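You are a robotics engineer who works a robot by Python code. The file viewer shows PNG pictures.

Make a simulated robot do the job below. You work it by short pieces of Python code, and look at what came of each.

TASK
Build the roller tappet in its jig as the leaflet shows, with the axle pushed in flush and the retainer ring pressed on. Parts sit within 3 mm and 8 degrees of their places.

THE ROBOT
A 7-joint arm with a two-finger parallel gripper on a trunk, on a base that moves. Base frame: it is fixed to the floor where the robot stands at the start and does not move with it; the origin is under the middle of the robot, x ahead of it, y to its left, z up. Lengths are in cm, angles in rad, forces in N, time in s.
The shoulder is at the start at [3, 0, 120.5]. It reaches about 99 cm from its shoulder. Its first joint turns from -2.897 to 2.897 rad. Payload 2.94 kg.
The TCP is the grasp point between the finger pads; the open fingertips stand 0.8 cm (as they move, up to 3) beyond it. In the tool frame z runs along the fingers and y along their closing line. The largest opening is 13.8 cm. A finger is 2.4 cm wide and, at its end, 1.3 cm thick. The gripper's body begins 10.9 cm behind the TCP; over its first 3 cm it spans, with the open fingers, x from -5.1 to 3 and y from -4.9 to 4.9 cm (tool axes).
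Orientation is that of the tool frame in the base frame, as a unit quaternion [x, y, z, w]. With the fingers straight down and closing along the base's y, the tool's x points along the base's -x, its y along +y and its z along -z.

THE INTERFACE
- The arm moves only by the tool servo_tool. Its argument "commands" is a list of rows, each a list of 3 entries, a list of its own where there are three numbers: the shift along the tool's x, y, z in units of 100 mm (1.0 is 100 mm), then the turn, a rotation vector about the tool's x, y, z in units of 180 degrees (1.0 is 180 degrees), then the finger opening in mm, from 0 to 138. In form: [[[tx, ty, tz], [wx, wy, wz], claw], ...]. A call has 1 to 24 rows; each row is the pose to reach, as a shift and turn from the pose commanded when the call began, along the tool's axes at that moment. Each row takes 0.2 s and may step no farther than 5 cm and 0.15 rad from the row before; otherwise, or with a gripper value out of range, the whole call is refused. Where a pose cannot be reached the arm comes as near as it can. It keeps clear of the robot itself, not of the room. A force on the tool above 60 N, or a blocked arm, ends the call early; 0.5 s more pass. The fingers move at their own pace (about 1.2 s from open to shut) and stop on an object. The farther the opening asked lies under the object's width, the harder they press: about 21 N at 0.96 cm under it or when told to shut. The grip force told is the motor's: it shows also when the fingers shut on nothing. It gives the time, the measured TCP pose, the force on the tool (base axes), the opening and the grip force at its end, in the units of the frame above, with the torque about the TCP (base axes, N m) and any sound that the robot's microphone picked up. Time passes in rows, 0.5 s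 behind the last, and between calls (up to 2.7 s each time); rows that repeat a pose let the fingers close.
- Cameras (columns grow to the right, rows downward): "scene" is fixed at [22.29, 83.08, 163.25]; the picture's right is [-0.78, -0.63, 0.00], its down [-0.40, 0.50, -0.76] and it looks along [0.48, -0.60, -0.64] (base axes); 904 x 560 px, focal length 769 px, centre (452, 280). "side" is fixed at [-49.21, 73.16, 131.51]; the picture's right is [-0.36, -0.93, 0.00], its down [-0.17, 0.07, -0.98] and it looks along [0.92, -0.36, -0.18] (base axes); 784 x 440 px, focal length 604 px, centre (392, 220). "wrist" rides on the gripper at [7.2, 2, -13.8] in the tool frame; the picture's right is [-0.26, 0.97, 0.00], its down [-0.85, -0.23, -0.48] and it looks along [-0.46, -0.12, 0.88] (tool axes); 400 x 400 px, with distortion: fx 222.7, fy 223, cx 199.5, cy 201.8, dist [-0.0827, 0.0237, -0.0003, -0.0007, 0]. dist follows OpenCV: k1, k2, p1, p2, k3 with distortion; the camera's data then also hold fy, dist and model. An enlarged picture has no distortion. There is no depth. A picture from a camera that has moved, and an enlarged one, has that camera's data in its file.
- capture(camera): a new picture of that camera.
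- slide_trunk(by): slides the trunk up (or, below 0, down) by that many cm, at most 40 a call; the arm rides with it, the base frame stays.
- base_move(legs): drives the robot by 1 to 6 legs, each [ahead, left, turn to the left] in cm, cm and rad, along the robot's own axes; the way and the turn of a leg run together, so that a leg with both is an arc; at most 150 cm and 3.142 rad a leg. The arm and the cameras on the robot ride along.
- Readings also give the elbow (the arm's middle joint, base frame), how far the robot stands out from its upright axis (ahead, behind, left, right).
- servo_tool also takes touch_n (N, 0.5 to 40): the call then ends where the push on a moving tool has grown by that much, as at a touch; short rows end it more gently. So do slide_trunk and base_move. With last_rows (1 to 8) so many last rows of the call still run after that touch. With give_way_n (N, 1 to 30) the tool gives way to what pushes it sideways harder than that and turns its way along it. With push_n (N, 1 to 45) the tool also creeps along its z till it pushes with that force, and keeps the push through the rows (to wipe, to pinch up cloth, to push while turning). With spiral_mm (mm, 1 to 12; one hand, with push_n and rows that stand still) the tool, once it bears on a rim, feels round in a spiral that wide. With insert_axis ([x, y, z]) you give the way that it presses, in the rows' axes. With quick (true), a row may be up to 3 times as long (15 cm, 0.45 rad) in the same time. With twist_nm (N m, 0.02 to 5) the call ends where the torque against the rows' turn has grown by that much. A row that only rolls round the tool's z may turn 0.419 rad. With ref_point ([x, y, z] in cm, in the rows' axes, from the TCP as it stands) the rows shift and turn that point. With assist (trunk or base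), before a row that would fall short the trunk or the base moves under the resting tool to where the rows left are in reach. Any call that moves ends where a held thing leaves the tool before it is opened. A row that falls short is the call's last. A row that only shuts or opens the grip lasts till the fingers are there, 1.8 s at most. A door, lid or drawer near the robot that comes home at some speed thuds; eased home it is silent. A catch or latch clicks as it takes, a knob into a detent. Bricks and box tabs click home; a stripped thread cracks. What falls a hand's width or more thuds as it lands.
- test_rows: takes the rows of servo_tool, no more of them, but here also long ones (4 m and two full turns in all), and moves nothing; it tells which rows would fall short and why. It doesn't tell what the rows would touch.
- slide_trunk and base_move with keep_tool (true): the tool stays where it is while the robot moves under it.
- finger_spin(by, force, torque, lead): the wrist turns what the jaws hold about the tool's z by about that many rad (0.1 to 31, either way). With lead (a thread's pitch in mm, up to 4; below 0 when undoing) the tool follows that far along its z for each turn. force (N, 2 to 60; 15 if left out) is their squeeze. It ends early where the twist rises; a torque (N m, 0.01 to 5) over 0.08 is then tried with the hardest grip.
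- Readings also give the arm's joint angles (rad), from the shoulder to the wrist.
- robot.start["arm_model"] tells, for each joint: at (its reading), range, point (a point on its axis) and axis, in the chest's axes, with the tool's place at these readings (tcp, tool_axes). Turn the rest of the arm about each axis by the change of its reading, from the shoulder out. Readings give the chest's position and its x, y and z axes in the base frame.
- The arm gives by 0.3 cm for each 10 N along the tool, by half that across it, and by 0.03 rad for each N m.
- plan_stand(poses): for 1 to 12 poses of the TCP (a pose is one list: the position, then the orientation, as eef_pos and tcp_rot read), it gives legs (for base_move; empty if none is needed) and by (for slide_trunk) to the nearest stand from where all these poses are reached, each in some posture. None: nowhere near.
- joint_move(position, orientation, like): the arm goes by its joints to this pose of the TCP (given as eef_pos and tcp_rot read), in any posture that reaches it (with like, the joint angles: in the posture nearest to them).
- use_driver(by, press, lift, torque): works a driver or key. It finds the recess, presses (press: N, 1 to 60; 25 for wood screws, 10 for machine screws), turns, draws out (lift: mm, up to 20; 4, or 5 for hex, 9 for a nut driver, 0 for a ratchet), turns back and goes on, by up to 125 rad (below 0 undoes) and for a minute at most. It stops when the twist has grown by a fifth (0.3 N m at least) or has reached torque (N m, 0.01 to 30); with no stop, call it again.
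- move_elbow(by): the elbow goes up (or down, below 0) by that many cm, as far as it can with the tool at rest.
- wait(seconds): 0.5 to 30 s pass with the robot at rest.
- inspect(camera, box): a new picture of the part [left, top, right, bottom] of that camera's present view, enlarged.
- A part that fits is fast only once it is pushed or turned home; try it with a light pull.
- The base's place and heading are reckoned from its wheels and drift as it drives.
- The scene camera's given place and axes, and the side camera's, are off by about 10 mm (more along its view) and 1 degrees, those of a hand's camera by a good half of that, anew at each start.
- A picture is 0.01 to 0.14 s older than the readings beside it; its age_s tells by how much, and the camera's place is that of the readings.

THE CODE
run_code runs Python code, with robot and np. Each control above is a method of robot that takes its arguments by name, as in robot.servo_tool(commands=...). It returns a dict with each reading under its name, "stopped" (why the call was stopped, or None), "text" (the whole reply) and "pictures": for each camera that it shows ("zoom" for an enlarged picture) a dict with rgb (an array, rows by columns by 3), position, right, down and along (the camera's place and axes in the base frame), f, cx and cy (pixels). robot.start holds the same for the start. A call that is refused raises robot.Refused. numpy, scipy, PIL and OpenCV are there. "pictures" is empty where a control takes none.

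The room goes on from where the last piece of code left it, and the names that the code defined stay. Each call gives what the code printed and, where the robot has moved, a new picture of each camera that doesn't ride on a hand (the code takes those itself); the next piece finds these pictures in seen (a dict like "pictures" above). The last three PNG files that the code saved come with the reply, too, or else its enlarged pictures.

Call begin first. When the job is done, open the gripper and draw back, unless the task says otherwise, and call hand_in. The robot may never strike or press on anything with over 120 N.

Request:
begin()

```text
The code runs in /workdir/runs/start0.
time_s: 0.0
eef_pos: [31.42, 26.96, 117.64]
tcp_rot: [0.0, 1.0, 0.0, 0.0]
contact_force: [-0.4, 0.0, 0.5]
moment: [0.0, 0.01, -0.02]
width: 13.81
grasp_force: 0.1
joint angles: [-0.075, 0.091, 0.724, 1.925, -0.066, 1.15, 0.824]
elbow: [8.87, 2.85, 156.12]
trunk travel left (down, up): [-42.5, 2.9]
robot x, y, heading: [0.27, -0.34, 0.002]
stands out: [36.5, 28.3, 36.3, 28.3]
chest position: [0.05, 0.04, 120.55]
chest axes: [[1.0, 0.0, 0.0], [0.0, 1.0, 0.0], [0.0, 0.0, 1.0]]
at 0 s; pictures: scene, side
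```

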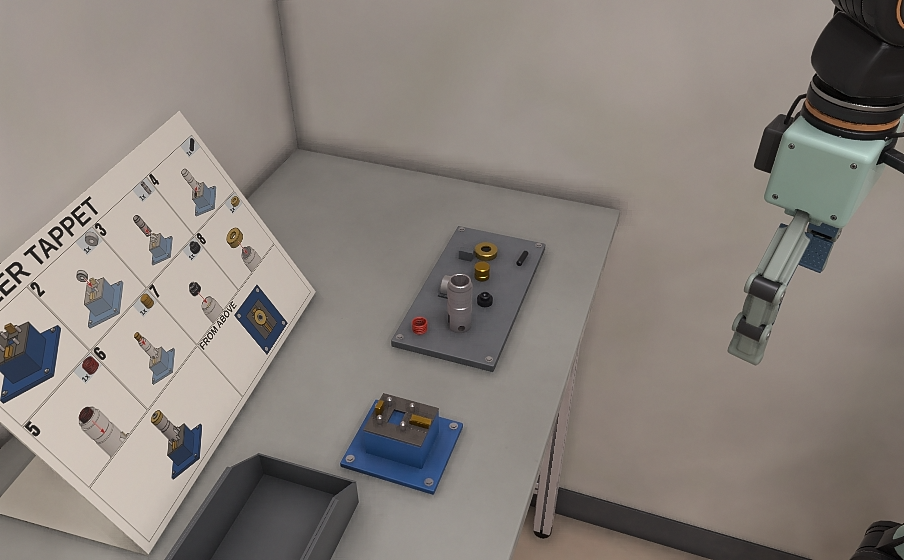

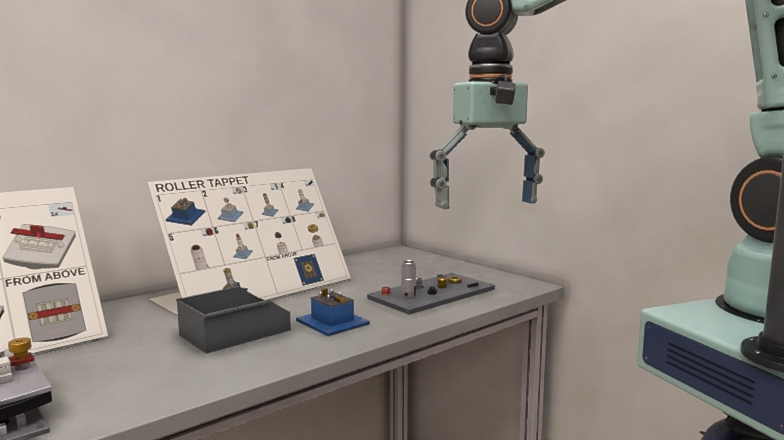

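```python
from PIL import Image
import cv2
print(robot.start.keys())
print(robot.start['arm_model'])
def sv(r,name,k='zoom'):
    Image.fromarray(r['pictures'][k]['rgb']).save(name)
r=robot.inspect(camera='side',box=[140,160,360,310]); sv(r,'a.png')
print(r['text'])
r=robot.inspect(camera='scene',box=[380,210,560,380]); sv(r,'b.png')
r=robot.inspect(camera='scene',box=[330,380,480,500]); sv(r,'c.png')
```

```text
dict_keys(['stopped', 'text', 'time_s', 'eef_pos', 'tcp_rot', 'contact_force', 'moment', 'width', 'grasp_force', 'joint angles', 'elbow', 'trunk travel left (down, up)', 'robot x, y, heading', 'stands out', 'chest position', 'chest axes', 'pictures', 'arm_model'])
{'at': [-0.07418, 0.09093, 0.72484, 1.9244, -0.06615, 1.14965, 0.82414], 'range': [[-2.86234, 2.86234], [-1.46608, 2.05949], [-2.56563, 2.56563], [0.03491, 2.56563], [-2.86234, 2.86234], [-2.00713, 2.00713], [-3.00197, 3.00197]], 'point': [[3.0, 0.0, -14.0], [3.0, 0.0, 0.0], [3.98, 0.07, 10.76], [8.64, 2.69, 35.62], [16.69, 11.07, 34.15], [31.45, 27.01, 24.43], [31.45, 27.01, 17.43]], 'axis': [[0.0, 0.0, -1.0], [-0.0742, 0.9972, 0.0], [0.0906, 0.0067, 0.9959], [-0.714, 0.6975, 0.0603], [0.6199, 0.6698, -0.4088], [-0.7339, 0.6792, 0.0], [0.0001, 0.0001, -1.0]], 'slides': [False, False, False, False, False, False, False], 'tcp': [31.45, 27.01, -2.77], 'tool_axes': [[-1.0, 0.0, -0.0001], [0.0, 1.0, 0.0001], [0.0001, 0.0001, -1.0]]}
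2.93 times; it has an f, cx and cy of its own
at 0 s; pictures: a.png, b.png, c.png
```

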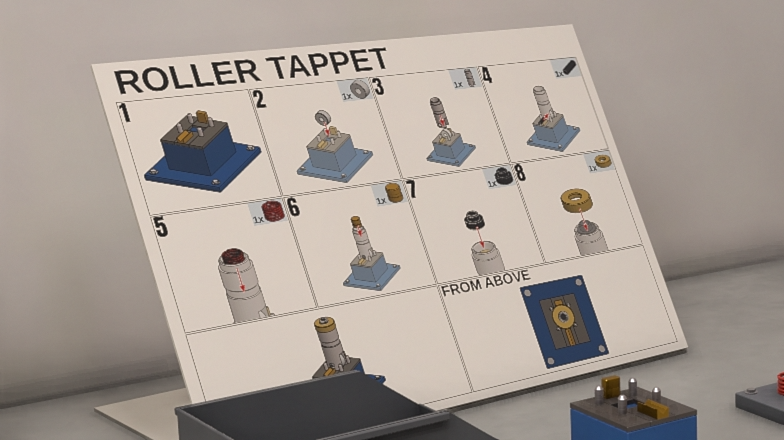

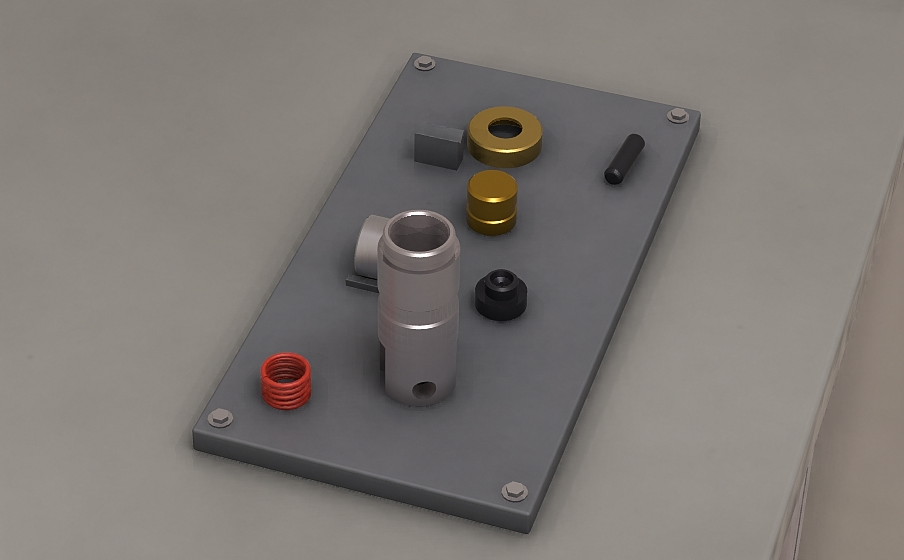

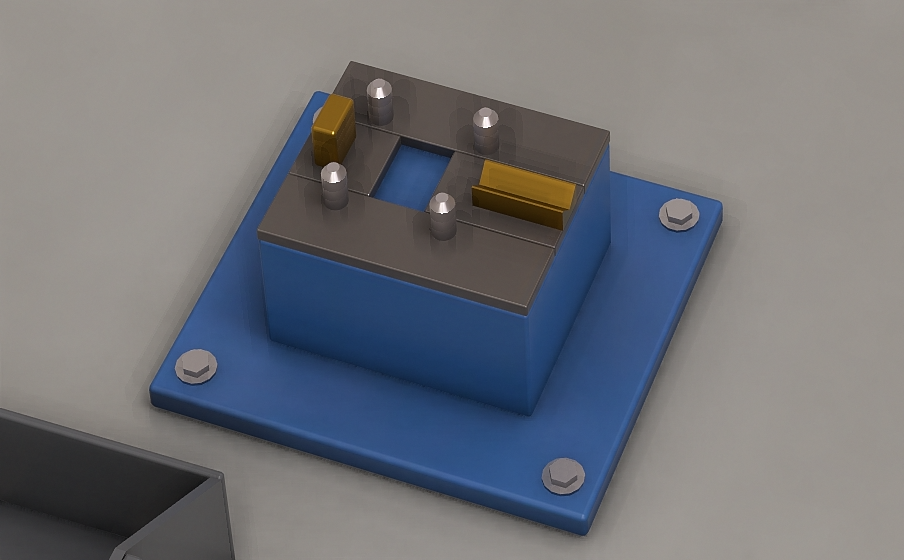

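```python
r=robot.inspect(camera='scene',box=[0,240,180,420]); sv(r,'a.png')
r=robot.inspect(camera='scene',box=[120,120,300,300]); sv(r,'b.png')
r=robot.inspect(camera='scene',box=[50,330,230,510]); sv(r,'c.png')
```

```text
at 0 s; pictures: a.png, b.png, c.png
```

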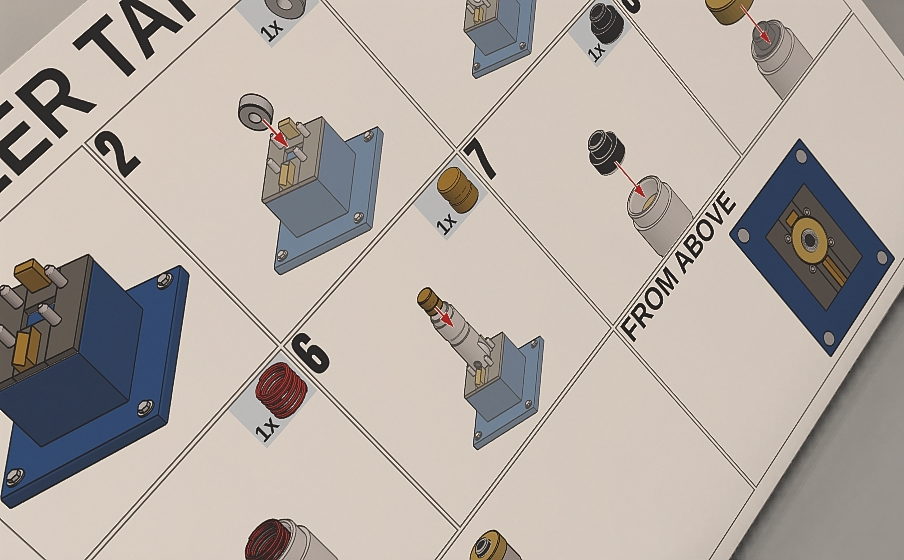

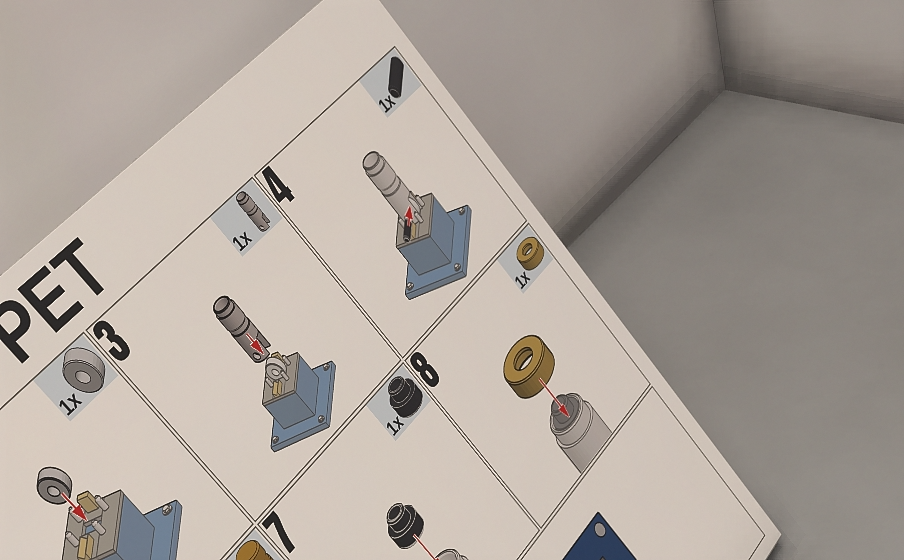

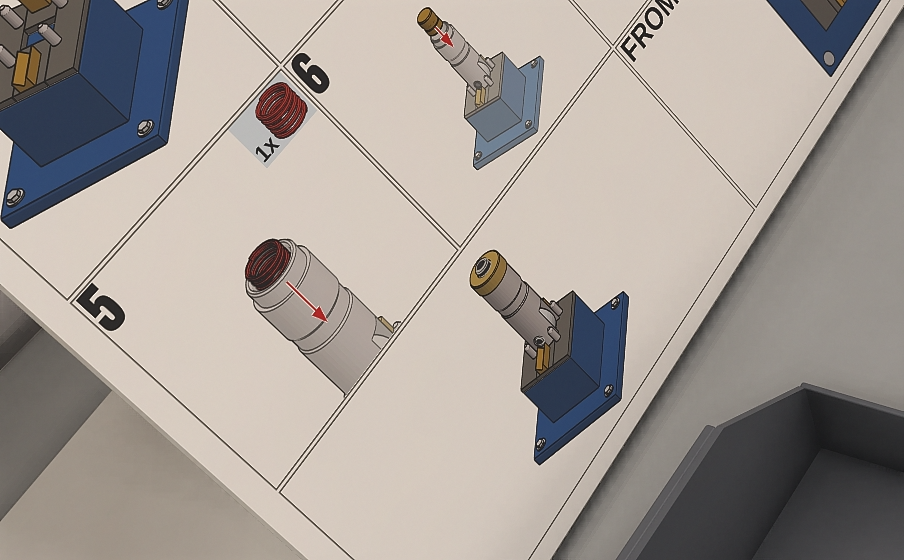

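```python
def zr(cam,box,name,rot=0):
    r=robot.inspect(camera=cam,box=box)
    im=Image.fromarray(r['pictures']['zoom']['rgb'])
    if rot: im=im.rotate(rot,resample=Image.BICUBIC,expand=True)
    im.save(name); return r['pictures']['zoom']
zr('scene',[105,205,200,270],'a.png',-35)
zr('scene',[160,160,240,220],'b.png',-35)
zr('scene',[130,400,230,485],'c.png',-35);
```

```text
at 0 s; pictures: a.png, b.png, c.png
```

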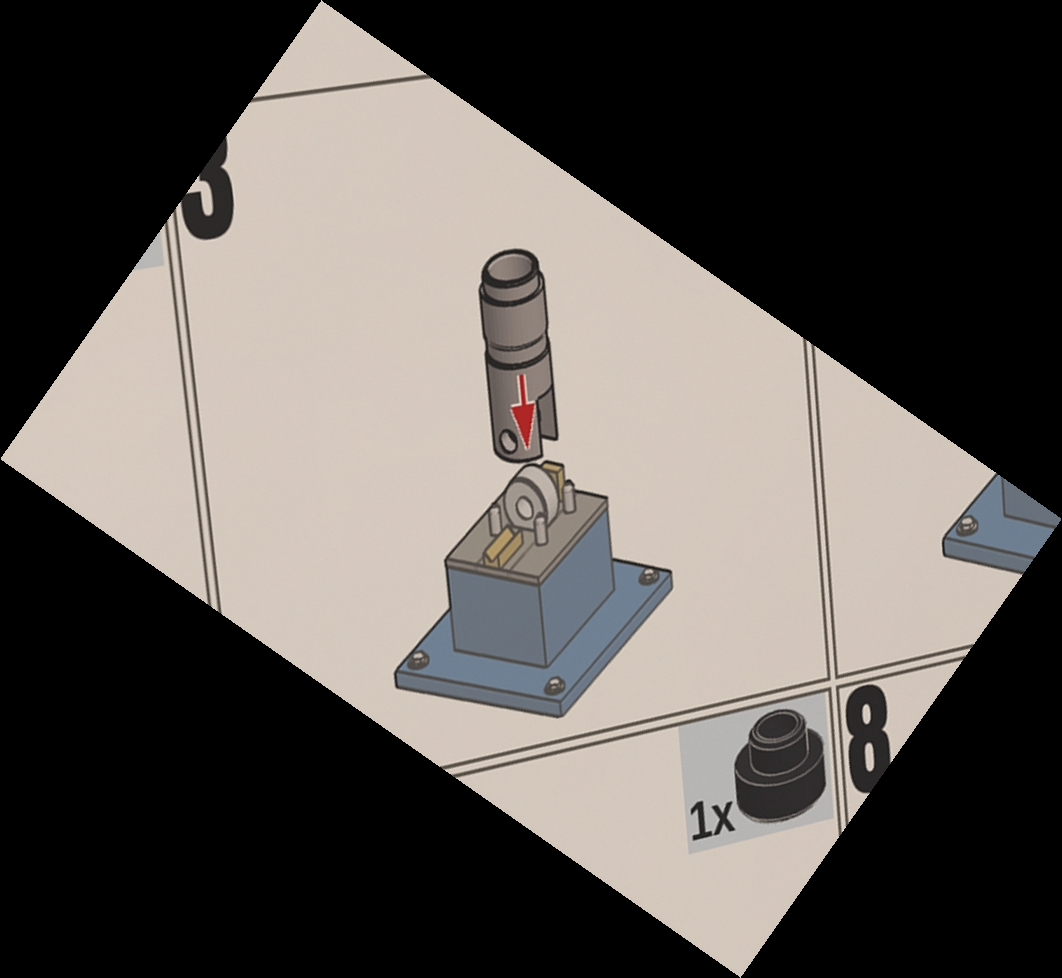

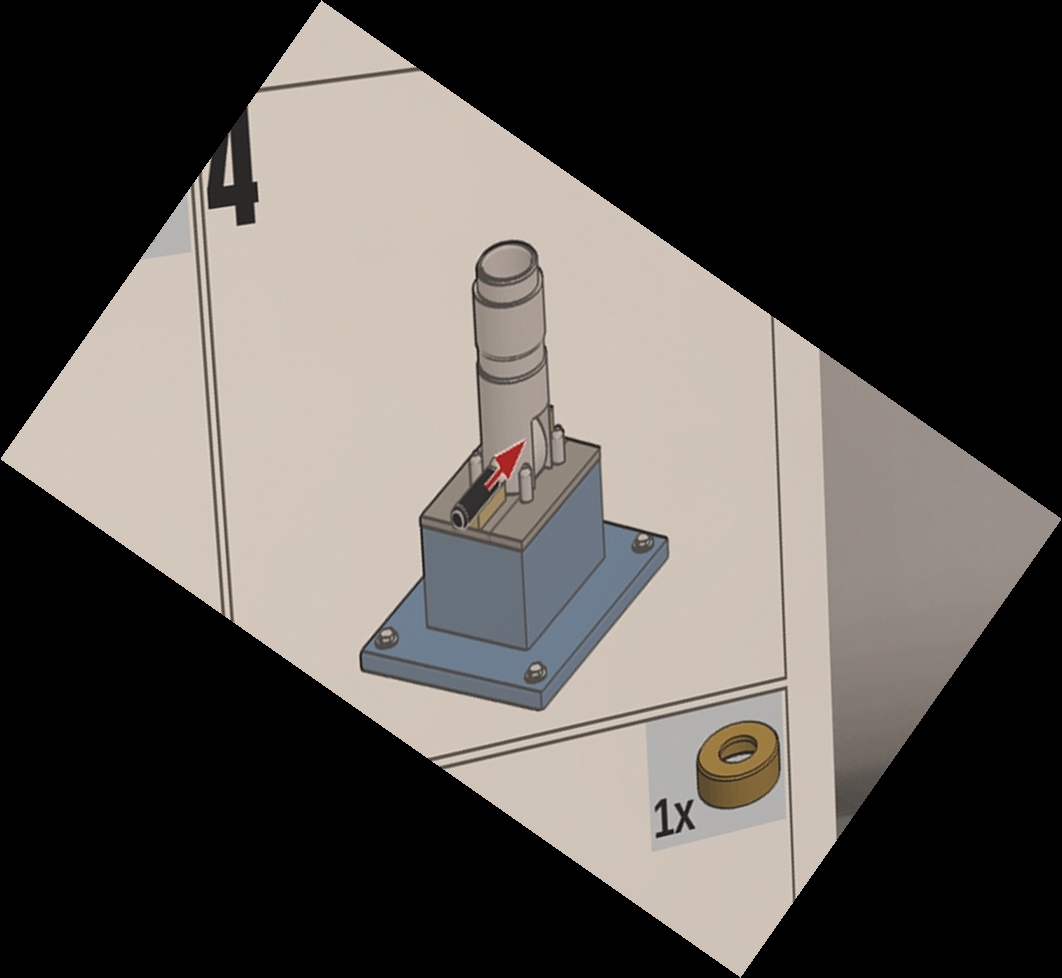

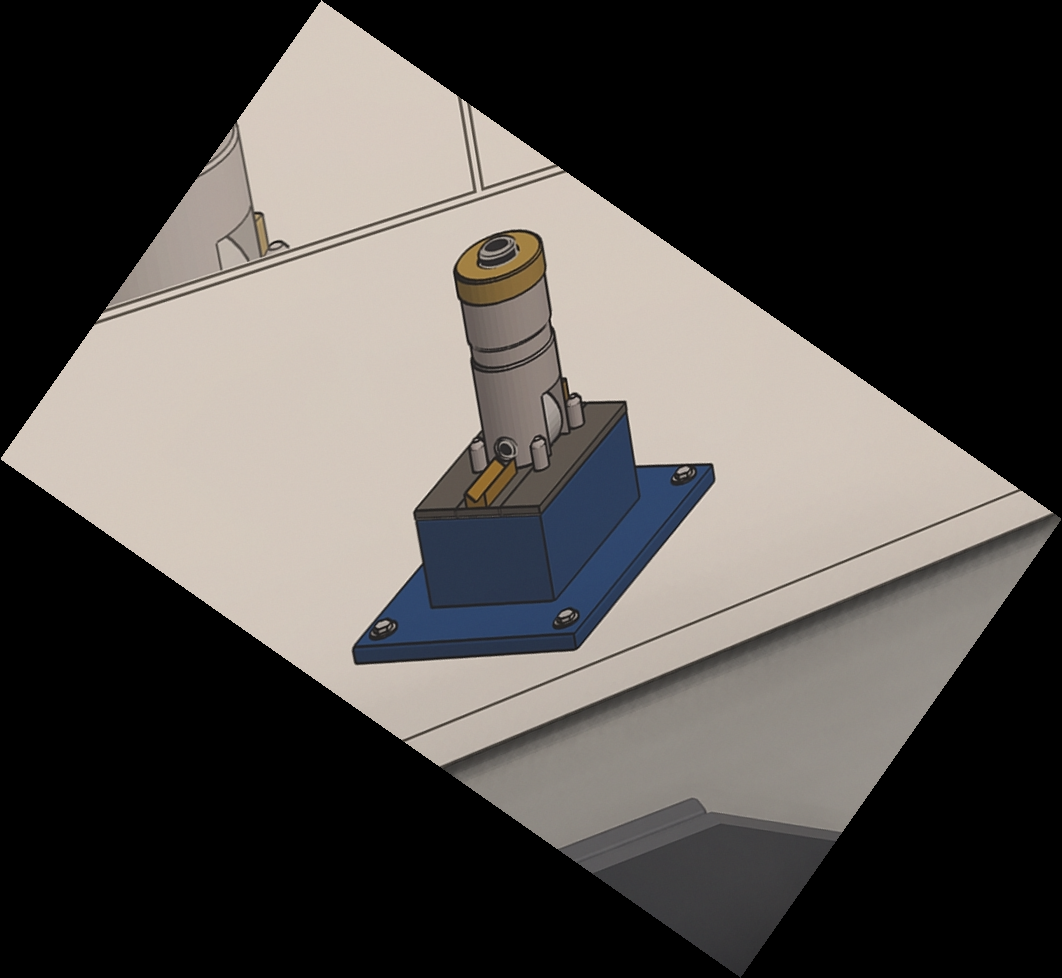

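```python
zr('scene',[110,280,200,390],'a.png',-35)
zr('scene',[220,280,300,360],'b.png',-35)
zr('side',[365,245,500,320],'c.png');
```

```text
at 0 s; pictures: a.png, b.png, c.png
```

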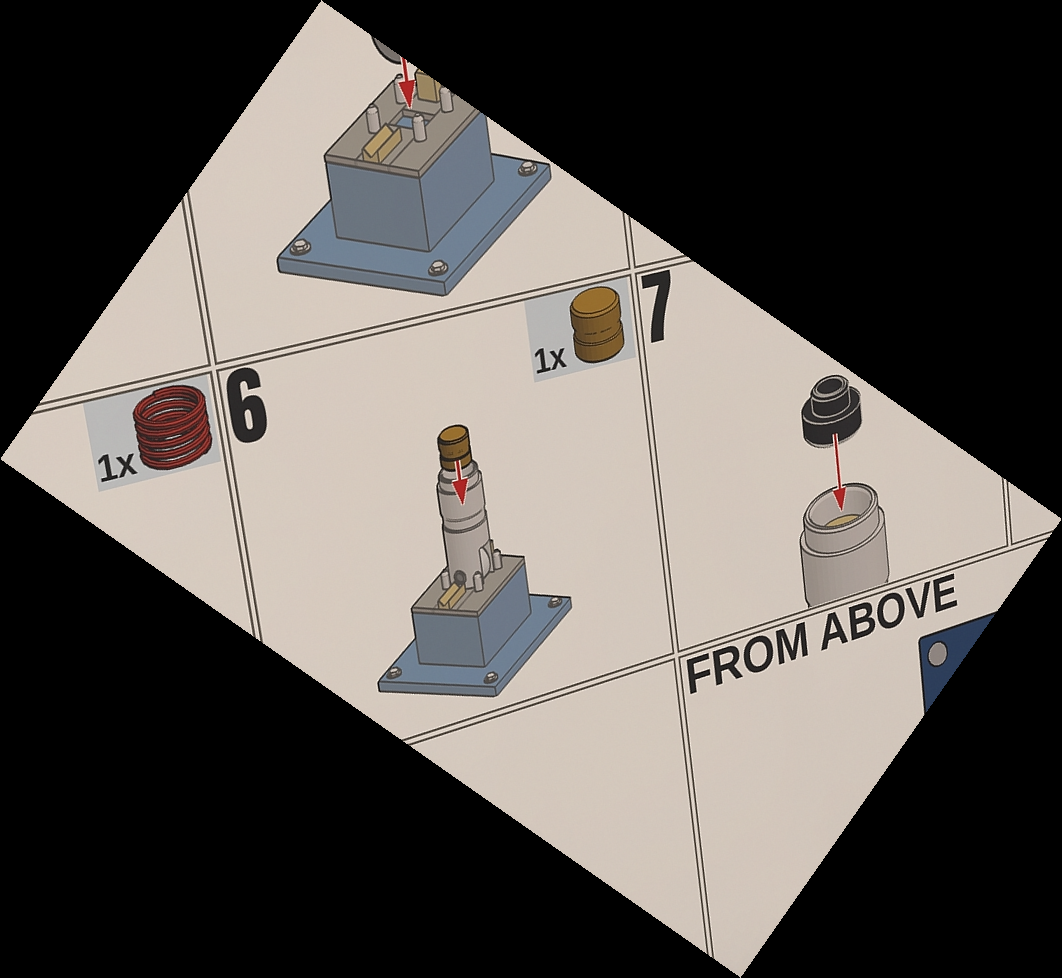

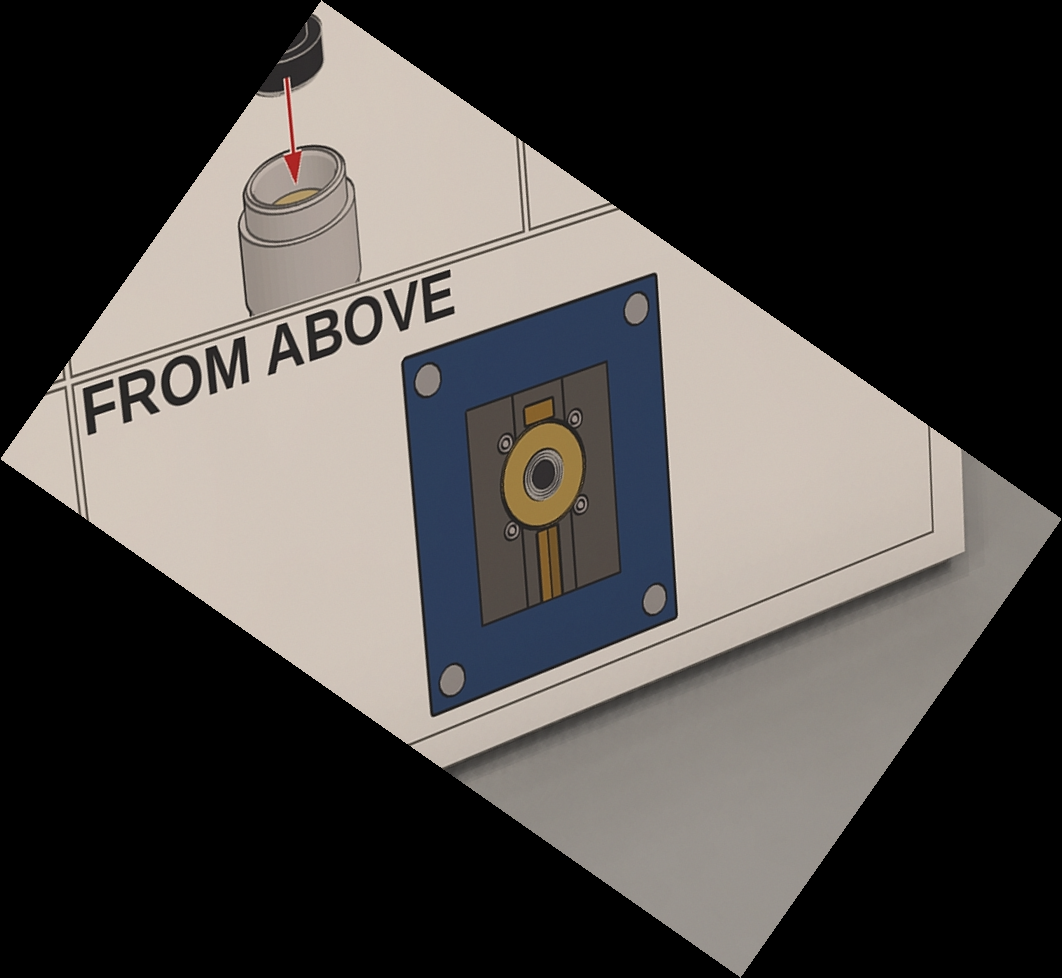

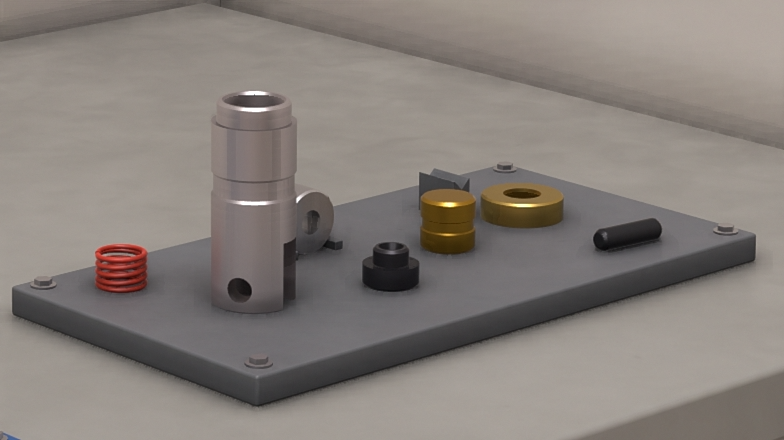

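```python
from scipy.spatial.transform import Rotation as Rot
np.set_printoptions(precision=3,suppress=True,linewidth=150)
def ray(p,u,v):
    d=np.array(p['along'])+np.array(p['right'])*(u-p['cx'])/p['f']+np.array(p['down'])*(v-p['cy'])/p.get('fy',p['f'])
    return np.array(p['position'],float),d/np.linalg.norm(d)
def tri(*obs):
    A=np.zeros((3,3));b=np.zeros(3);rs=[]
    for p,u,v in obs:
        o,d=ray(p,u,v);M=np.eye(3)-np.outer(d,d);A+=M;b+=M@o;rs.append((o,M))
    X=np.linalg.solve(A,b)
    return X,[round(float(np.linalg.norm(M@(X-o))),3) for o,M in rs]
def onz(p,u,v,z):
    o,d=ray(p,u,v);return o+d*(z-o[2])/d[2]
def proj(p,X):
    q=np.array(X)-np.array(p['position'])
    z=q@np.array(p['along'])
    return np.stack([p['cx']+p['f']*(q@np.array(p['right']))/z,p['cy']+p.get('fy',p['f'])*(q@np.array(p['down']))/z],-1)
S1=zr('scene',[380,210,560,380],'a.png'); D1=zr('side',[365,245,500,320],'b.png')
S2=zr('scene',[330,380,480,500],'a.png'); D2=zr('side',[290,275,380,340],'c.png')
print({k:v for k,v in S1.items() if k!='rgb'})
for n,a,b in [('bolt1',(220,416),(42,279)),('bolt2',(515,489),(258,358)),('bolt3',(678,113),(726,226)),('bolt4',(425,61),(505,164)),('bodytop',(419,231),(254,101)),('spring',(286,368),(121,251)),('sock',(501,279),(391,247)),('plung',(492,185),(448,197)),('ring',(505,128),(522,193)),('axle',(625,158),(628,234))]:
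    print(n,tri((S1,*a),(D1,*b)))
```

```text
{'position': array([ 22.29,  83.08, 163.25]), 'right': array([-0.78 , -0.626,  0.   ]), 'down': array([-0.403,  0.503, -0.764]), 'along': array([ 0.478, -0.596, -0.645]), 'f': 2534.1, 'cx': 392.7, 'cy': 230.6, 'age_s': 0.022}
bolt1 (array([74.031, 29.987, 90.912]), [0.215, 0.215])
bolt2 (array([62.175, 25.884, 90.975]), [0.257, 0.257])
bolt3 (array([70.717,  1.658, 90.992]), [0.279, 0.279])
bolt4 (array([82.509,  5.744, 90.941]), [0.256, 0.256])
bodytop (array([69.34 , 23.04 , 98.557]), [0.311, 0.311])
spring (array([72.967, 27.092, 92.047]), [0.253, 0.253])
sock (array([69.331, 17.313, 92.179]), [0.26, 0.26])
plung (array([73.009, 13.1  , 92.768]), [0.266, 0.266])
ring (array([75.809,  8.346, 91.699]), [0.265, 0.265])
axle (array([70.584,  6.223, 91.191]), [0.296, 0.296])
at 0 s; pictures: b.png, a.png, c.png
```

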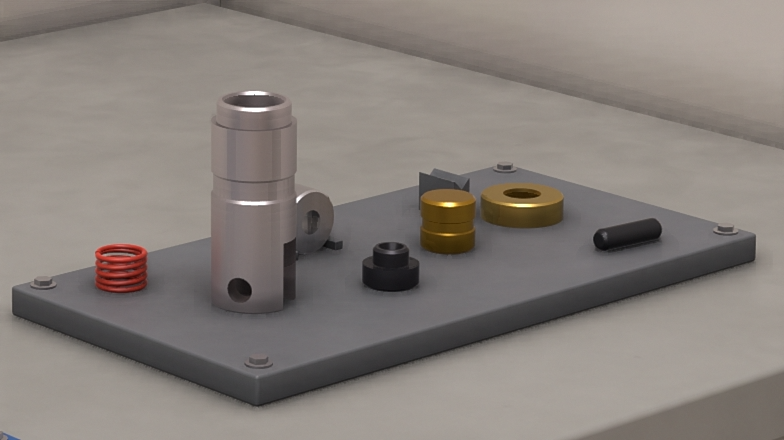

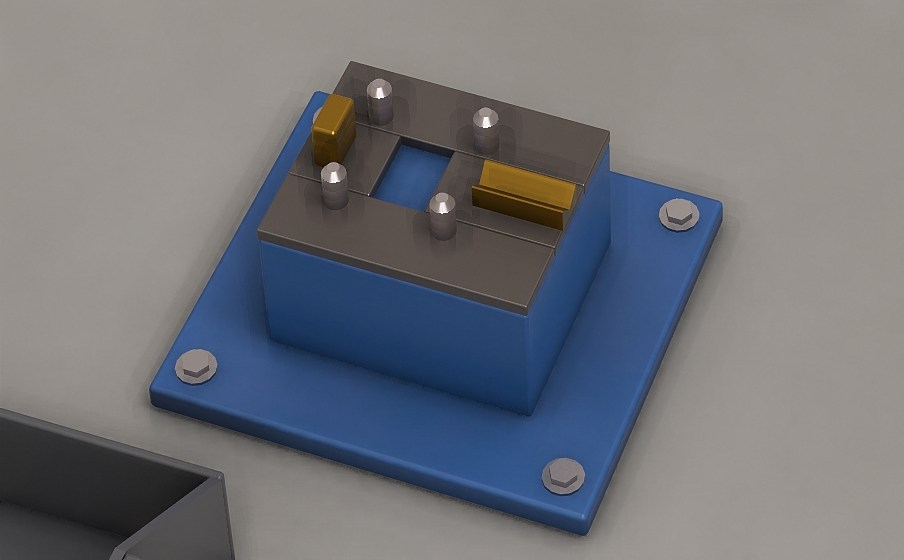

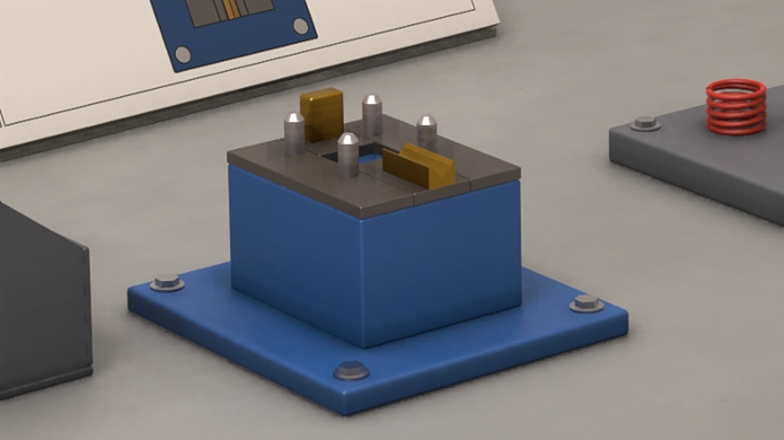

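```python
JP={}
for n,a,b in [('pinFL',(334,165),(294,114)),('pinFR',(379,81),(372,95)),('pinNL',(442,195),(348,133)),('pinNR',(485,110),(427,116)),('cNL',(528,306),(361,210)),('cNR',(609,130),(520,167)),('cFL',(259,232),(228,153)),('bNL',(564,472),(351,367)),('bNR',(679,211),(586,300)),('bFL',(196,363),(167,279))]:
    JP[n]=tri((S2,*a),(D2,*b));print(n,JP[n])
def qyaw(a): # tool down, yaw a (0: tool x along -x)
    return (Rot.from_euler('z',a)*Rot.from_quat([0,1,0,0])).as_quat()
for yaw in [0.33,0.33+np.pi/2,0.33-np.pi/2,0.33+np.pi]:
    poses=[[*p,*qyaw(yaw)] for p in ([66,42,96],[66,42,112],[70,6,91],[76,8,91],[73,27,91],[70,20,112])]
    try: print(yaw,robot.plan_stand(poses=[[float(x) for x in p] for p in poses])['text'])
    except Exception as e: print(e)
```

```text
pinFL (array([63.919, 44.396, 95.646]), [0.232, 0.232])
pinFR (array([64.846, 41.764, 95.677]), [0.233, 0.233])
pinNL (array([61.215, 43.505, 95.753]), [0.219, 0.219])
pinNR (array([62.182, 40.842, 95.694]), [0.232, 0.232])
cNL (array([58.165, 43.976, 94.446]), [0.229, 0.229])
cNR (array([60.053, 38.674, 94.527]), [0.232, 0.232])
cFL (array([64.698, 46.269, 94.4  ]), [0.174, 0.174])
bNL (array([56.361, 44.876, 90.513]), [0.185, 0.185])
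bNR (array([59.139, 37.011, 90.542]), [0.21, 0.21])
bFL (array([65.532, 48.036, 90.437]), [0.148, 0.148])
0.33 legs: [[22.5, 7.5, 0.0]]
by: 0.0
1.9007963267948966 legs: [[22.5, 7.5, 0.0]]
by: 0.0
-1.2407963267948965 legs: [[22.5, 7.5, 0.0]]
by: 0.0
3.471592653589793 legs: [[22.5, 7.5, 0.0]]
by: 0.0
at 0 s; pictures: scene, side
```

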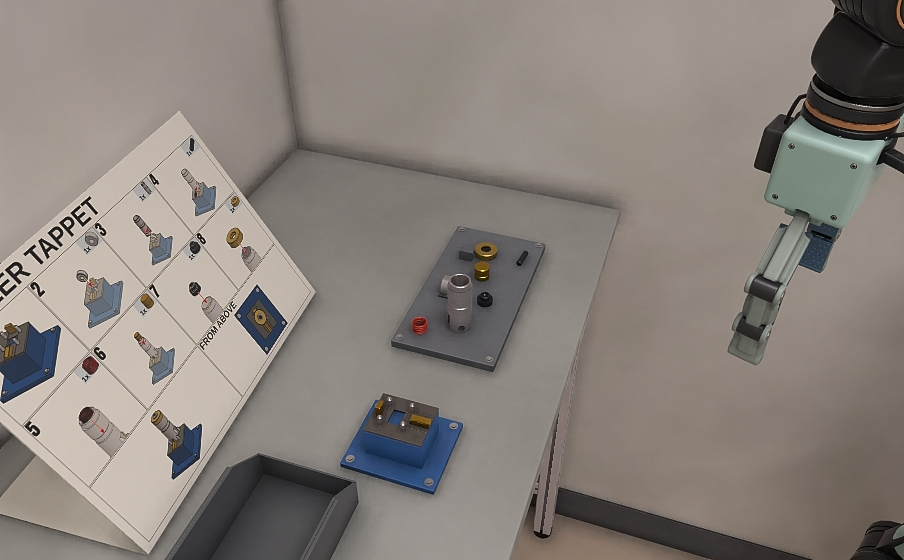

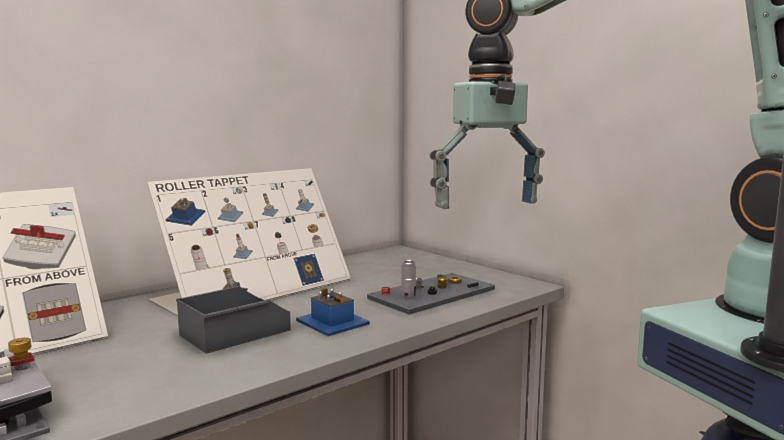

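```python
S0=seen['scene'];D0=seen['side']
print(tri((S0,620,209),(D0,563,287)), tri((S0,299,148),(D0,403,245)))
for uv in [(620,209),(510,559),(299,148),(315,293),(150,553)]: print(uv,onz(S0,*uv,89.4))
for uv in [(563,287),(300,375),(120,437)]: print(uv,onz(D0,*uv,89.4))
print('leaf top',tri((S0,180,111),(D0,312,168)))
print('bin',tri((S0,356,483),(D0,290,312)),tri((S0,259,455),(D0,243,287)))
print('leg foot',onz(S0,543,535,0),'skirt',onz(S0,560,510,0),onz(S0,790,559,0))
r=robot.capture(camera='wrist');sv(r,'a.png','wrist');print({k:v for k,v in r['pictures']['wrist'].items() if k!='rgb'})
```

```text
(array([ 66.445, -16.126,  89.568]), [0.483, 0.483]) (array([123.991,   2.295,  88.871]), [0.031, 0.031])
(620, 209) [ 66.651 -17.144  89.4  ]
(510, 559) [44.155 46.154 89.4  ]
(299, 148) [123.288   2.826  89.4  ]
(315, 293) [90.808 29.59  89.4  ]
(150, 553) [73.986 69.199 89.4  ]
(563, 287) [ 66.042 -15.424  89.4  ]
(300, 375) [40.875 54.102 89.4  ]
(120, 437) [30.985 80.092 89.4  ]
leaf top (array([105.012,  35.591, 116.323]), [0.213, 0.213])
bin (array([61.114, 51.284, 93.143]), [0.119, 0.119]) (array([69.06 , 57.997, 97.071]), [1.098, 1.098])
leg foot [68.112 -8.445  0.   ] skirt [ 68.643 -16.689   0.   ] [ 20.344 -38.865   0.   ]
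{'position': array([ 24.25,  29.07, 131.56]), 'right': array([ 0.262,  0.965, -0.   ]), 'down': array([ 0.849, -0.231,  0.475]), 'along': array([ 0.459, -0.125, -0.88 ]), 'f': 222.7, 'cx': 199.5, 'cy': 201.8, 'fy': 223.0, 'dist': array([-0.083,  0.024, -0.   , -0.001,  0.   ]), 'model': 'radial', 'age_s': 0.023}
at 0 s; pictures: a.png
```

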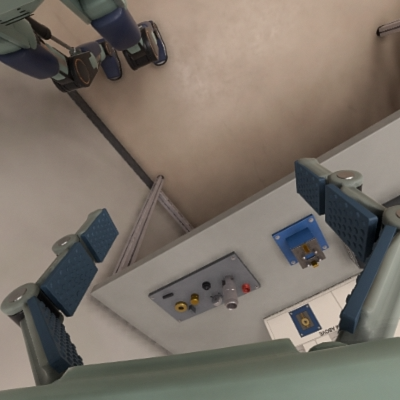

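```python
r=robot.base_move(legs=[[0,0,0.335],[20,0,0]])
print(r['text'])
```

```text
time_s: 2.9
eef_pos: [38.76, 42.3, 117.71]
tcp_rot: [-0.17, 0.985, 0.0, 0.0]
contact_force: [0.3, -0.1, 0.1]
moment: [0.01, 0.03, -0.01]
width: 13.81
grasp_force: 0.1
joint angles: [-0.075, 0.091, 0.724, 1.925, -0.066, 1.15, 0.824]
elbow: [25.37, 11.68, 156.19]
trunk travel left (down, up): [-42.5, 2.9]
robot x, y, heading: [18.2, 6.49, 0.339]
stands out: [36.6, 28.3, 36.3, 28.3]
chest position: [18.16, 6.45, 120.51]
chest axes: [[0.9427, 0.3336, -0.0002], [-0.3336, 0.9427, 0.0], [0.0002, 0.0001, 1.0]]
at 3 s; pictures: scene, side
```

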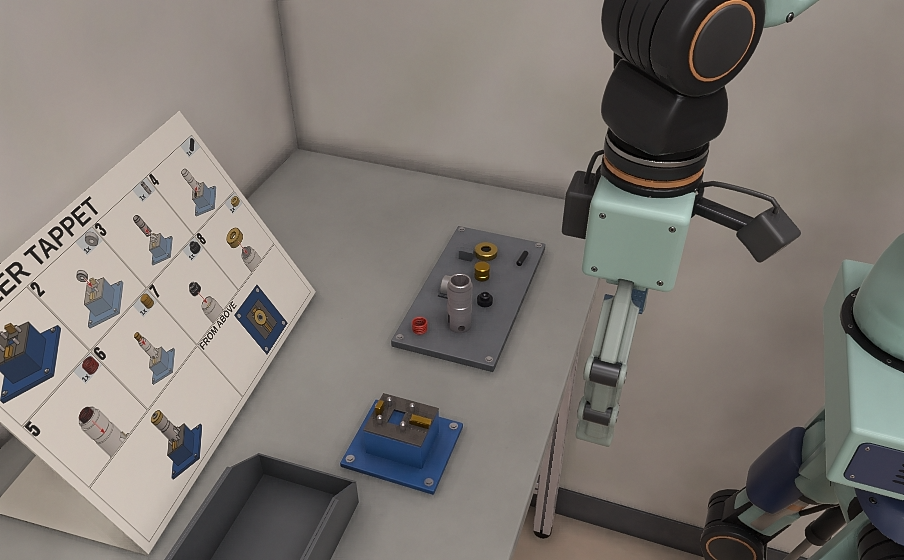

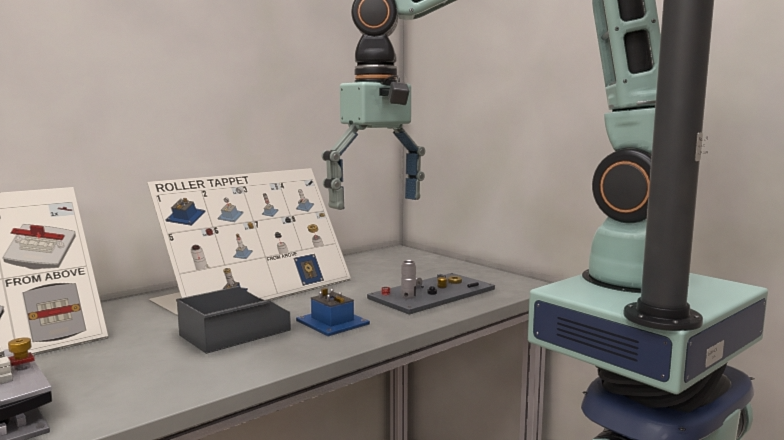

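```python
TH=0.335
RW=Rot.from_euler('z',TH); R0=Rot.from_quat([0,1,0,0])
def toW(p): return RW.inv().apply(np.array(p,float))
def toB(p): return RW.apply(np.array(p,float))
cur=r; OPEN=138.0
print(repr(r['eef_pos']),repr(r['tcp_rot']))
def pose(rr=None):
    rr=rr or cur
    return toW(rr['eef_pos']), RW.inv()*Rot.from_quat(rr['tcp_rot'])
def ori(yaw=0,rt=0,rn=0):
    # yaw about z, then lean about the bench's t and n axes
    return Rot.from_rotvec([rn,rt,0])*Rot.from_euler('z',yaw)*R0
def st(rr=None,tag=''):
    rr=rr or cur
    p,R=pose(rr); E=(R*R0.inv()); z=R.apply([0,0,1]); y=R.apply([0,1,0])
    print(tag,'t=%.1f'%rr['time_s'],'p',p,'yaw %.3f'%np.arctan2(-y[0],y[1]),'zax',z[:2],'F',toW(rr['contact_force']).round(1),'M',toW(rr['moment']).round(2),'w',rr['width'],'g',rr['grasp_force'],'stop',rr['stopped'], [ (k,rr[k]) for k in rr if 'sound' in k or 'heard' in k])
def mkrows(dp,dr,op,step=2.5,astep=0.1,hold=0,n=None):
    if n is None: n=max(1,int(np.ceil(np.linalg.norm(dp)/step)),int(np.ceil(np.linalg.norm(dr)/astep)))
    rows=[[list(map(float,dp*(i+1)/n/10)),list(map(float,dr*(i+1)/n/np.pi)),float(op)] for i in range(n)]
    return rows+[rows[-1]]*hold
def servo(rows,**kw):
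    global cur
    cur=robot.servo_tool(commands=rows,**kw); return cur
def go(p=None,R=None,op=None,step=2.5,astep=0.1,fix=1,quiet=False,**kw):
    global OPEN
    if op is not None: OPEN=op
    p0,Rc=pose()
    p=p0 if p is None else np.array(p,float); R=Rc if R is None else R
    for it in range(12):
        p0,Rc=pose()
        dp=Rc.inv().apply(p-p0); dr=(Rc.inv()*R).as_rotvec()
        n=max(1,int(np.ceil(np.linalg.norm(dp)/step)),int(np.ceil(np.linalg.norm(dr)/astep)))
        if n>23:
            servo(mkrows(dp*23/n,dr*23/n,OPEN,n=23),**kw)
            if cur['stopped']: break
            continue
        servo(mkrows(dp,dr,OPEN,n=n,hold=1),**kw)
        if cur['stopped']: break
        p0,Rc=pose()
        if fix<=0 or (np.linalg.norm(p-p0)<0.03 and (Rc.inv()*R).magnitude()<0.004): break
        fix-=1
    if not quiet or cur['stopped']: st()
    return cur
def rel(d,op=None,step=0.5,hold=1,quiet=False,**kw):
    global OPEN
    if op is not None: OPEN=op
    p0,Rc=pose()
    servo(mkrows(Rc.inv().apply(np.array(d,float)),np.zeros(3),OPEN,step=step,hold=hold),**kw)
    if not quiet: st()
    return cur
st()
print(toW([63.04,42.63,95.7]))
go([72,19,108],ori(0),op=80)
print(cur['text'])
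r=robot.capture(camera='wrist');sv(r,'a.png','wrist');print({k:v for k,v in r['pictures']['wrist'].items() if k!='rgb'})
```

```text
[38.76, 42.3, 117.71] [-0.17, 0.985, 0.0, 0.0]
 t=2.9 p [ 50.512  27.205 117.71 ] yaw 0.007 zax [0. 0.] F [ 0.3 -0.2  0.1] M [ 0.02  0.03 -0.01] w 13.81 g 0.1 stop None []
[73.551 19.535 95.7  ]
 t=5.9 p [ 72.069  18.896 108.21 ] yaw 0.005 zax [0.    0.002] F [ 0.4  0.6 -0.4] M [ 0.    0.   -0.02] w 7.95 g 0.1 stop None []
time_s: 5.9
eef_pos: [61.85, 41.54, 108.21]
tcp_rot: [-0.169, 0.986, 0.001, 0.0]
contact_force: [0.2, 0.7, -0.4]
moment: [0.0, 0.0, -0.02]
width: 7.95
grasp_force: 0.1
joint angles: [0.005, 0.579, 0.513, 1.564, -0.309, 1.08, 0.585]
elbow: [41.68, 16.33, 148.94]
joints allow a turn about the tool's z of: [3.316, -4.014]
trunk travel left (down, up): [-42.5, 2.9]
robot x, y, heading: [18.01, 6.18, 0.339]
stands out: [57.9, 28.3, 28.3, 28.3]
chest position: [18.21, 6.47, 120.51]
chest axes: [[0.9427, 0.3336, -0.0001], [-0.3336, 0.9427, 0.0], [0.0001, 0.0001, 1.0]]
{'position': array([ 54.42,  40.97, 121.99]), 'right': array([-0.075,  0.997,  0.002]), 'down': array([0.877, 0.065, 0.476]), 'along': array([ 0.475,  0.037, -0.879]), 'f': 222.7, 'cx': 199.5, 'cy': 201.8, 'fy': 223.0, 'dist': array([-0.083,  0.024, -0.   , -0.001,  0.   ]), 'model': 'radial', 'age_s': 0.025}
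at 6 s; pictures: scene, side, a.png
```

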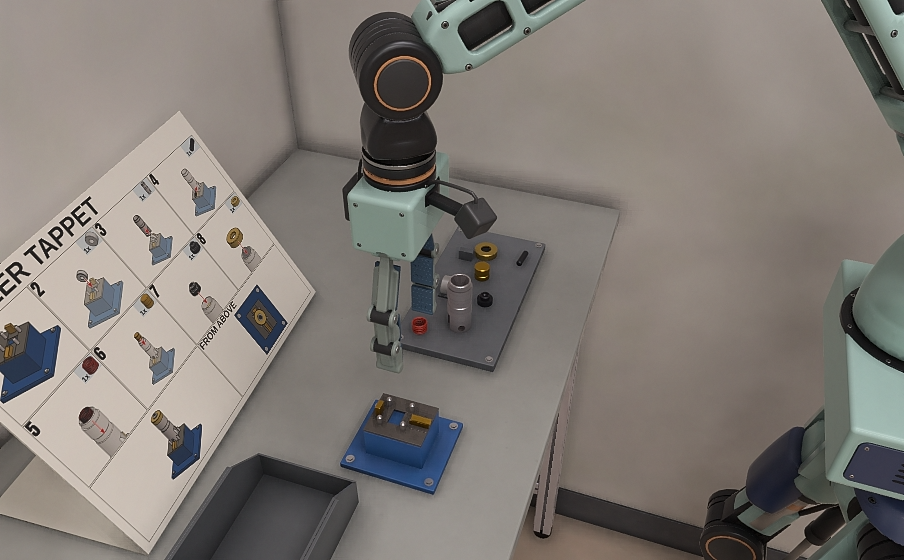

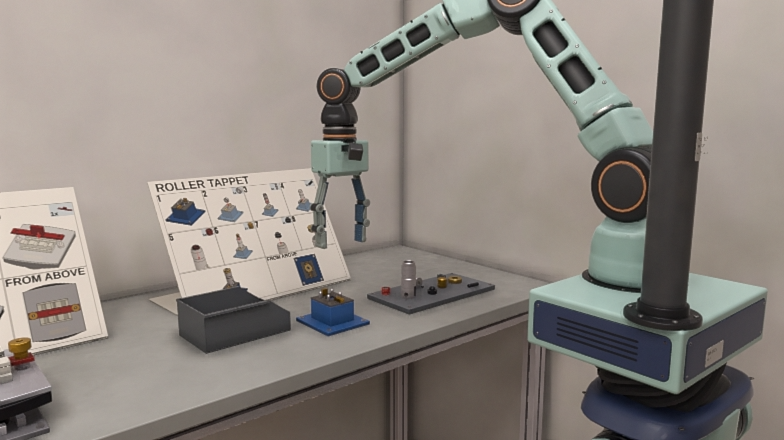

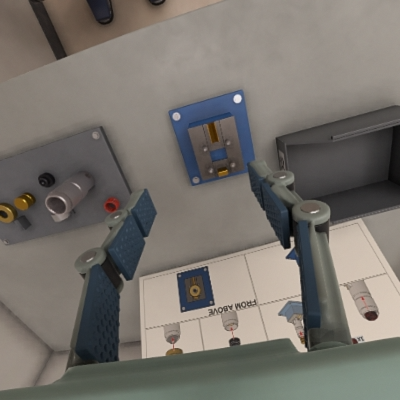

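```python
def wz(box,name=None):
    r=robot.inspect(camera='wrist',box=box); z=r['pictures']['zoom']
    if name: Image.fromarray(z['rgb']).save(name)
    return z
box=[160,85,265,190]
ref=wz(box,'a.png')
def shift(a,b):
    g=lambda x:cv2.cvtColor(x['rgb'],cv2.COLOR_RGB2GRAY).astype(np.float32)
    w=cv2.createHanningWindow(g(a).shape[::-1],cv2.CV_32F)
    return np.array(cv2.phaseCorrelate(g(a),g(b),w)[0])
print({k:v for k,v in ref.items() if k!='rgb'})
for d in ([0,0,1],[0,0,-1],[1,0,0],[-1,0,0],[0,1,0],[0,-1,0],[0,0,0],[0,0,0],[0,0,-.1],[0,0,-.1],[0.1,0,0],[0,0.1,0]):
    rel(d,step=1); z=wz(box); print('   ',d,shift(ref,z),cur['joint angles'],cur['chest position'])
```

```text
{'position': array([ 54.42,  40.97, 121.99]), 'right': array([-0.075,  0.997,  0.002]), 'down': array([0.877, 0.065, 0.476]), 'along': array([ 0.475,  0.037, -0.879]), 'f': 823.1, 'cx': 149.7, 'cy': 443.4, 'age_s': 0.025}
 t=6.5 p [ 72.135  18.905 109.19 ] yaw 0.003 zax [0.001 0.004] F [ 1.3 -0.5  0.2] M [ 0.04 -0.03  0.02] w 7.95 g 0.1 stop None []
    [0, 0, 1] [-0.214 -6.787] [0.009, 0.567, 0.517, 1.552, -0.3, 1.1, 0.578] [18.18, 6.45, 120.51]
 t=7.2 p [ 72.213  19.005 107.97 ] yaw 0.003 zax [0.    0.002] F [ 0.2 -0.3 -0.3] M [ 0.01 -0.01  0.  ] w 7.95 g 0.1 stop None []
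    [0, 0, -1] [-1.678 -3.02 ] [0.021, 0.59, 0.538, 1.559, -0.326, 1.084, 0.597] [18.19, 6.47, 120.52]
 t=8.0 p [ 73.241  18.827 108.08 ] yaw 0.003 zax [0.    0.002] F [0.5 0.  0.3] M [-0.03 -0.02  0.01] w 7.95 g 0.0 stop None []
    [1, 0, 0] [ -6.134 -33.539] [0.016, 0.613, 0.532, 1.517, -0.332, 1.101, 0.586] [18.19, 6.46, 120.52]
 t=8.6 p [ 72.165  18.747 108.05 ] yaw 0.003 zax [0.003 0.004] F [-0.1  0.9  0.8] M [ 0.01  0.03 -0.03] w 7.95 g 0.1 stop None []
    [-1, 0, 0] [ 3.419 -5.864] [0.021, 0.586, 0.534, 1.562, -0.325, 1.08, 0.593] [18.33, 6.31, 120.49]
 t=9.3 p [ 72.334  19.81  108.09 ] yaw 0.003 zax [0.    0.002] F [-0.2  0.2  0.5] M [-0.   -0.01 -0.02] w 7.95 g 0.1 stop None []
    [0, 1, 0] [-29.657   0.006] [-0.002, 0.599, 0.532, 1.539, -0.326, 1.093, 0.611] [18.31, 6.3, 120.5]
 t=9.9 p [ 72.245  18.856 108.26 ] yaw 0.003 zax [0.003 0.004] F [-0.3 -0.1 -0.5] M [0.02 0.02 0.  ] w 7.95 g 0.1 stop None []
    [0, -1, 0] [ 4.817 -5.996] [0.021, 0.585, 0.532, 1.56, -0.321, 1.082, 0.59] [18.3, 6.27, 120.5]
 t=10.3 p [ 72.282  18.748 108.15 ] yaw 0.003 zax [0.    0.002] F [-0.9  0.2 -0.4] M [ 0.   -0.02 -0.03] w 7.95 g 0.0 stop None []
    [0, 0, 0] [ 3.03  -6.215] [0.019, 0.586, 0.532, 1.559, -0.321, 1.084, 0.59] [18.31, 6.31, 120.5]
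 t=10.8 p [ 72.282  18.748 108.14 ] yaw 0.003 zax [0.    0.002] F [-0.6  0.   0.4] M [ 0.01 -0.03 -0.04] w 7.95 g 0.0 stop None []
    [0, 0, 0] [ 2.91  -6.225] [0.019, 0.586, 0.532, 1.559, -0.321, 1.084, 0.59] [18.31, 6.31, 120.5]
 t=11.3 p [ 72.275  18.941 108.01 ] yaw 0.003 zax [0.    0.002] F [-0.1 -0.9 -0.2] M [-0.01  0.01  0.02] w 7.95 g 0.1 stop None []
    [0, 0, -0.1] [ 3.069 -5.628] [0.019, 0.588, 0.531, 1.56, -0.323, 1.08, 0.592] [18.31, 6.31, 120.5]
 t=11.9 p [ 72.278  18.951 107.81 ] yaw 0.003 zax [0.    0.002] F [0.2 1.2 1. ] M [-0.   -0.01 -0.02] w 7.95 g 0.0 stop None []
    [0, 0, -0.1] [ 0.559 -2.31 ] [0.017, 0.59, 0.531, 1.562, -0.323, 1.077, 0.595] [18.3, 6.31, 120.5]
 t=12.5 p [ 72.385  18.924 107.91 ] yaw 0.003 zax [0.    0.002] F [-0.6 -0.8 -0.2] M [ 0.01 -0.01  0.01] w 7.95 g 0.1 stop None []
    [0.1, 0, 0] [-1.078 -8.082] [0.016, 0.593, 0.529, 1.555, -0.325, 1.08, 0.593] [18.31, 6.31, 120.5]
 t=13.0 p [ 72.253  18.97  107.87 ] yaw 0.004 zax [-0.002  0.002] F [-0.3  0.3 -0.1] M [-0.02  0.04  0.02] w 7.95 g 0.1 stop None []
    [0, 0.1, 0] [-3.779 -5.458] [0.014, 0.593, 0.529, 1.555, -0.325, 1.08, 0.595] [18.31, 6.31, 120.5]
at 13 s; pictures: scene, side, a.png
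```

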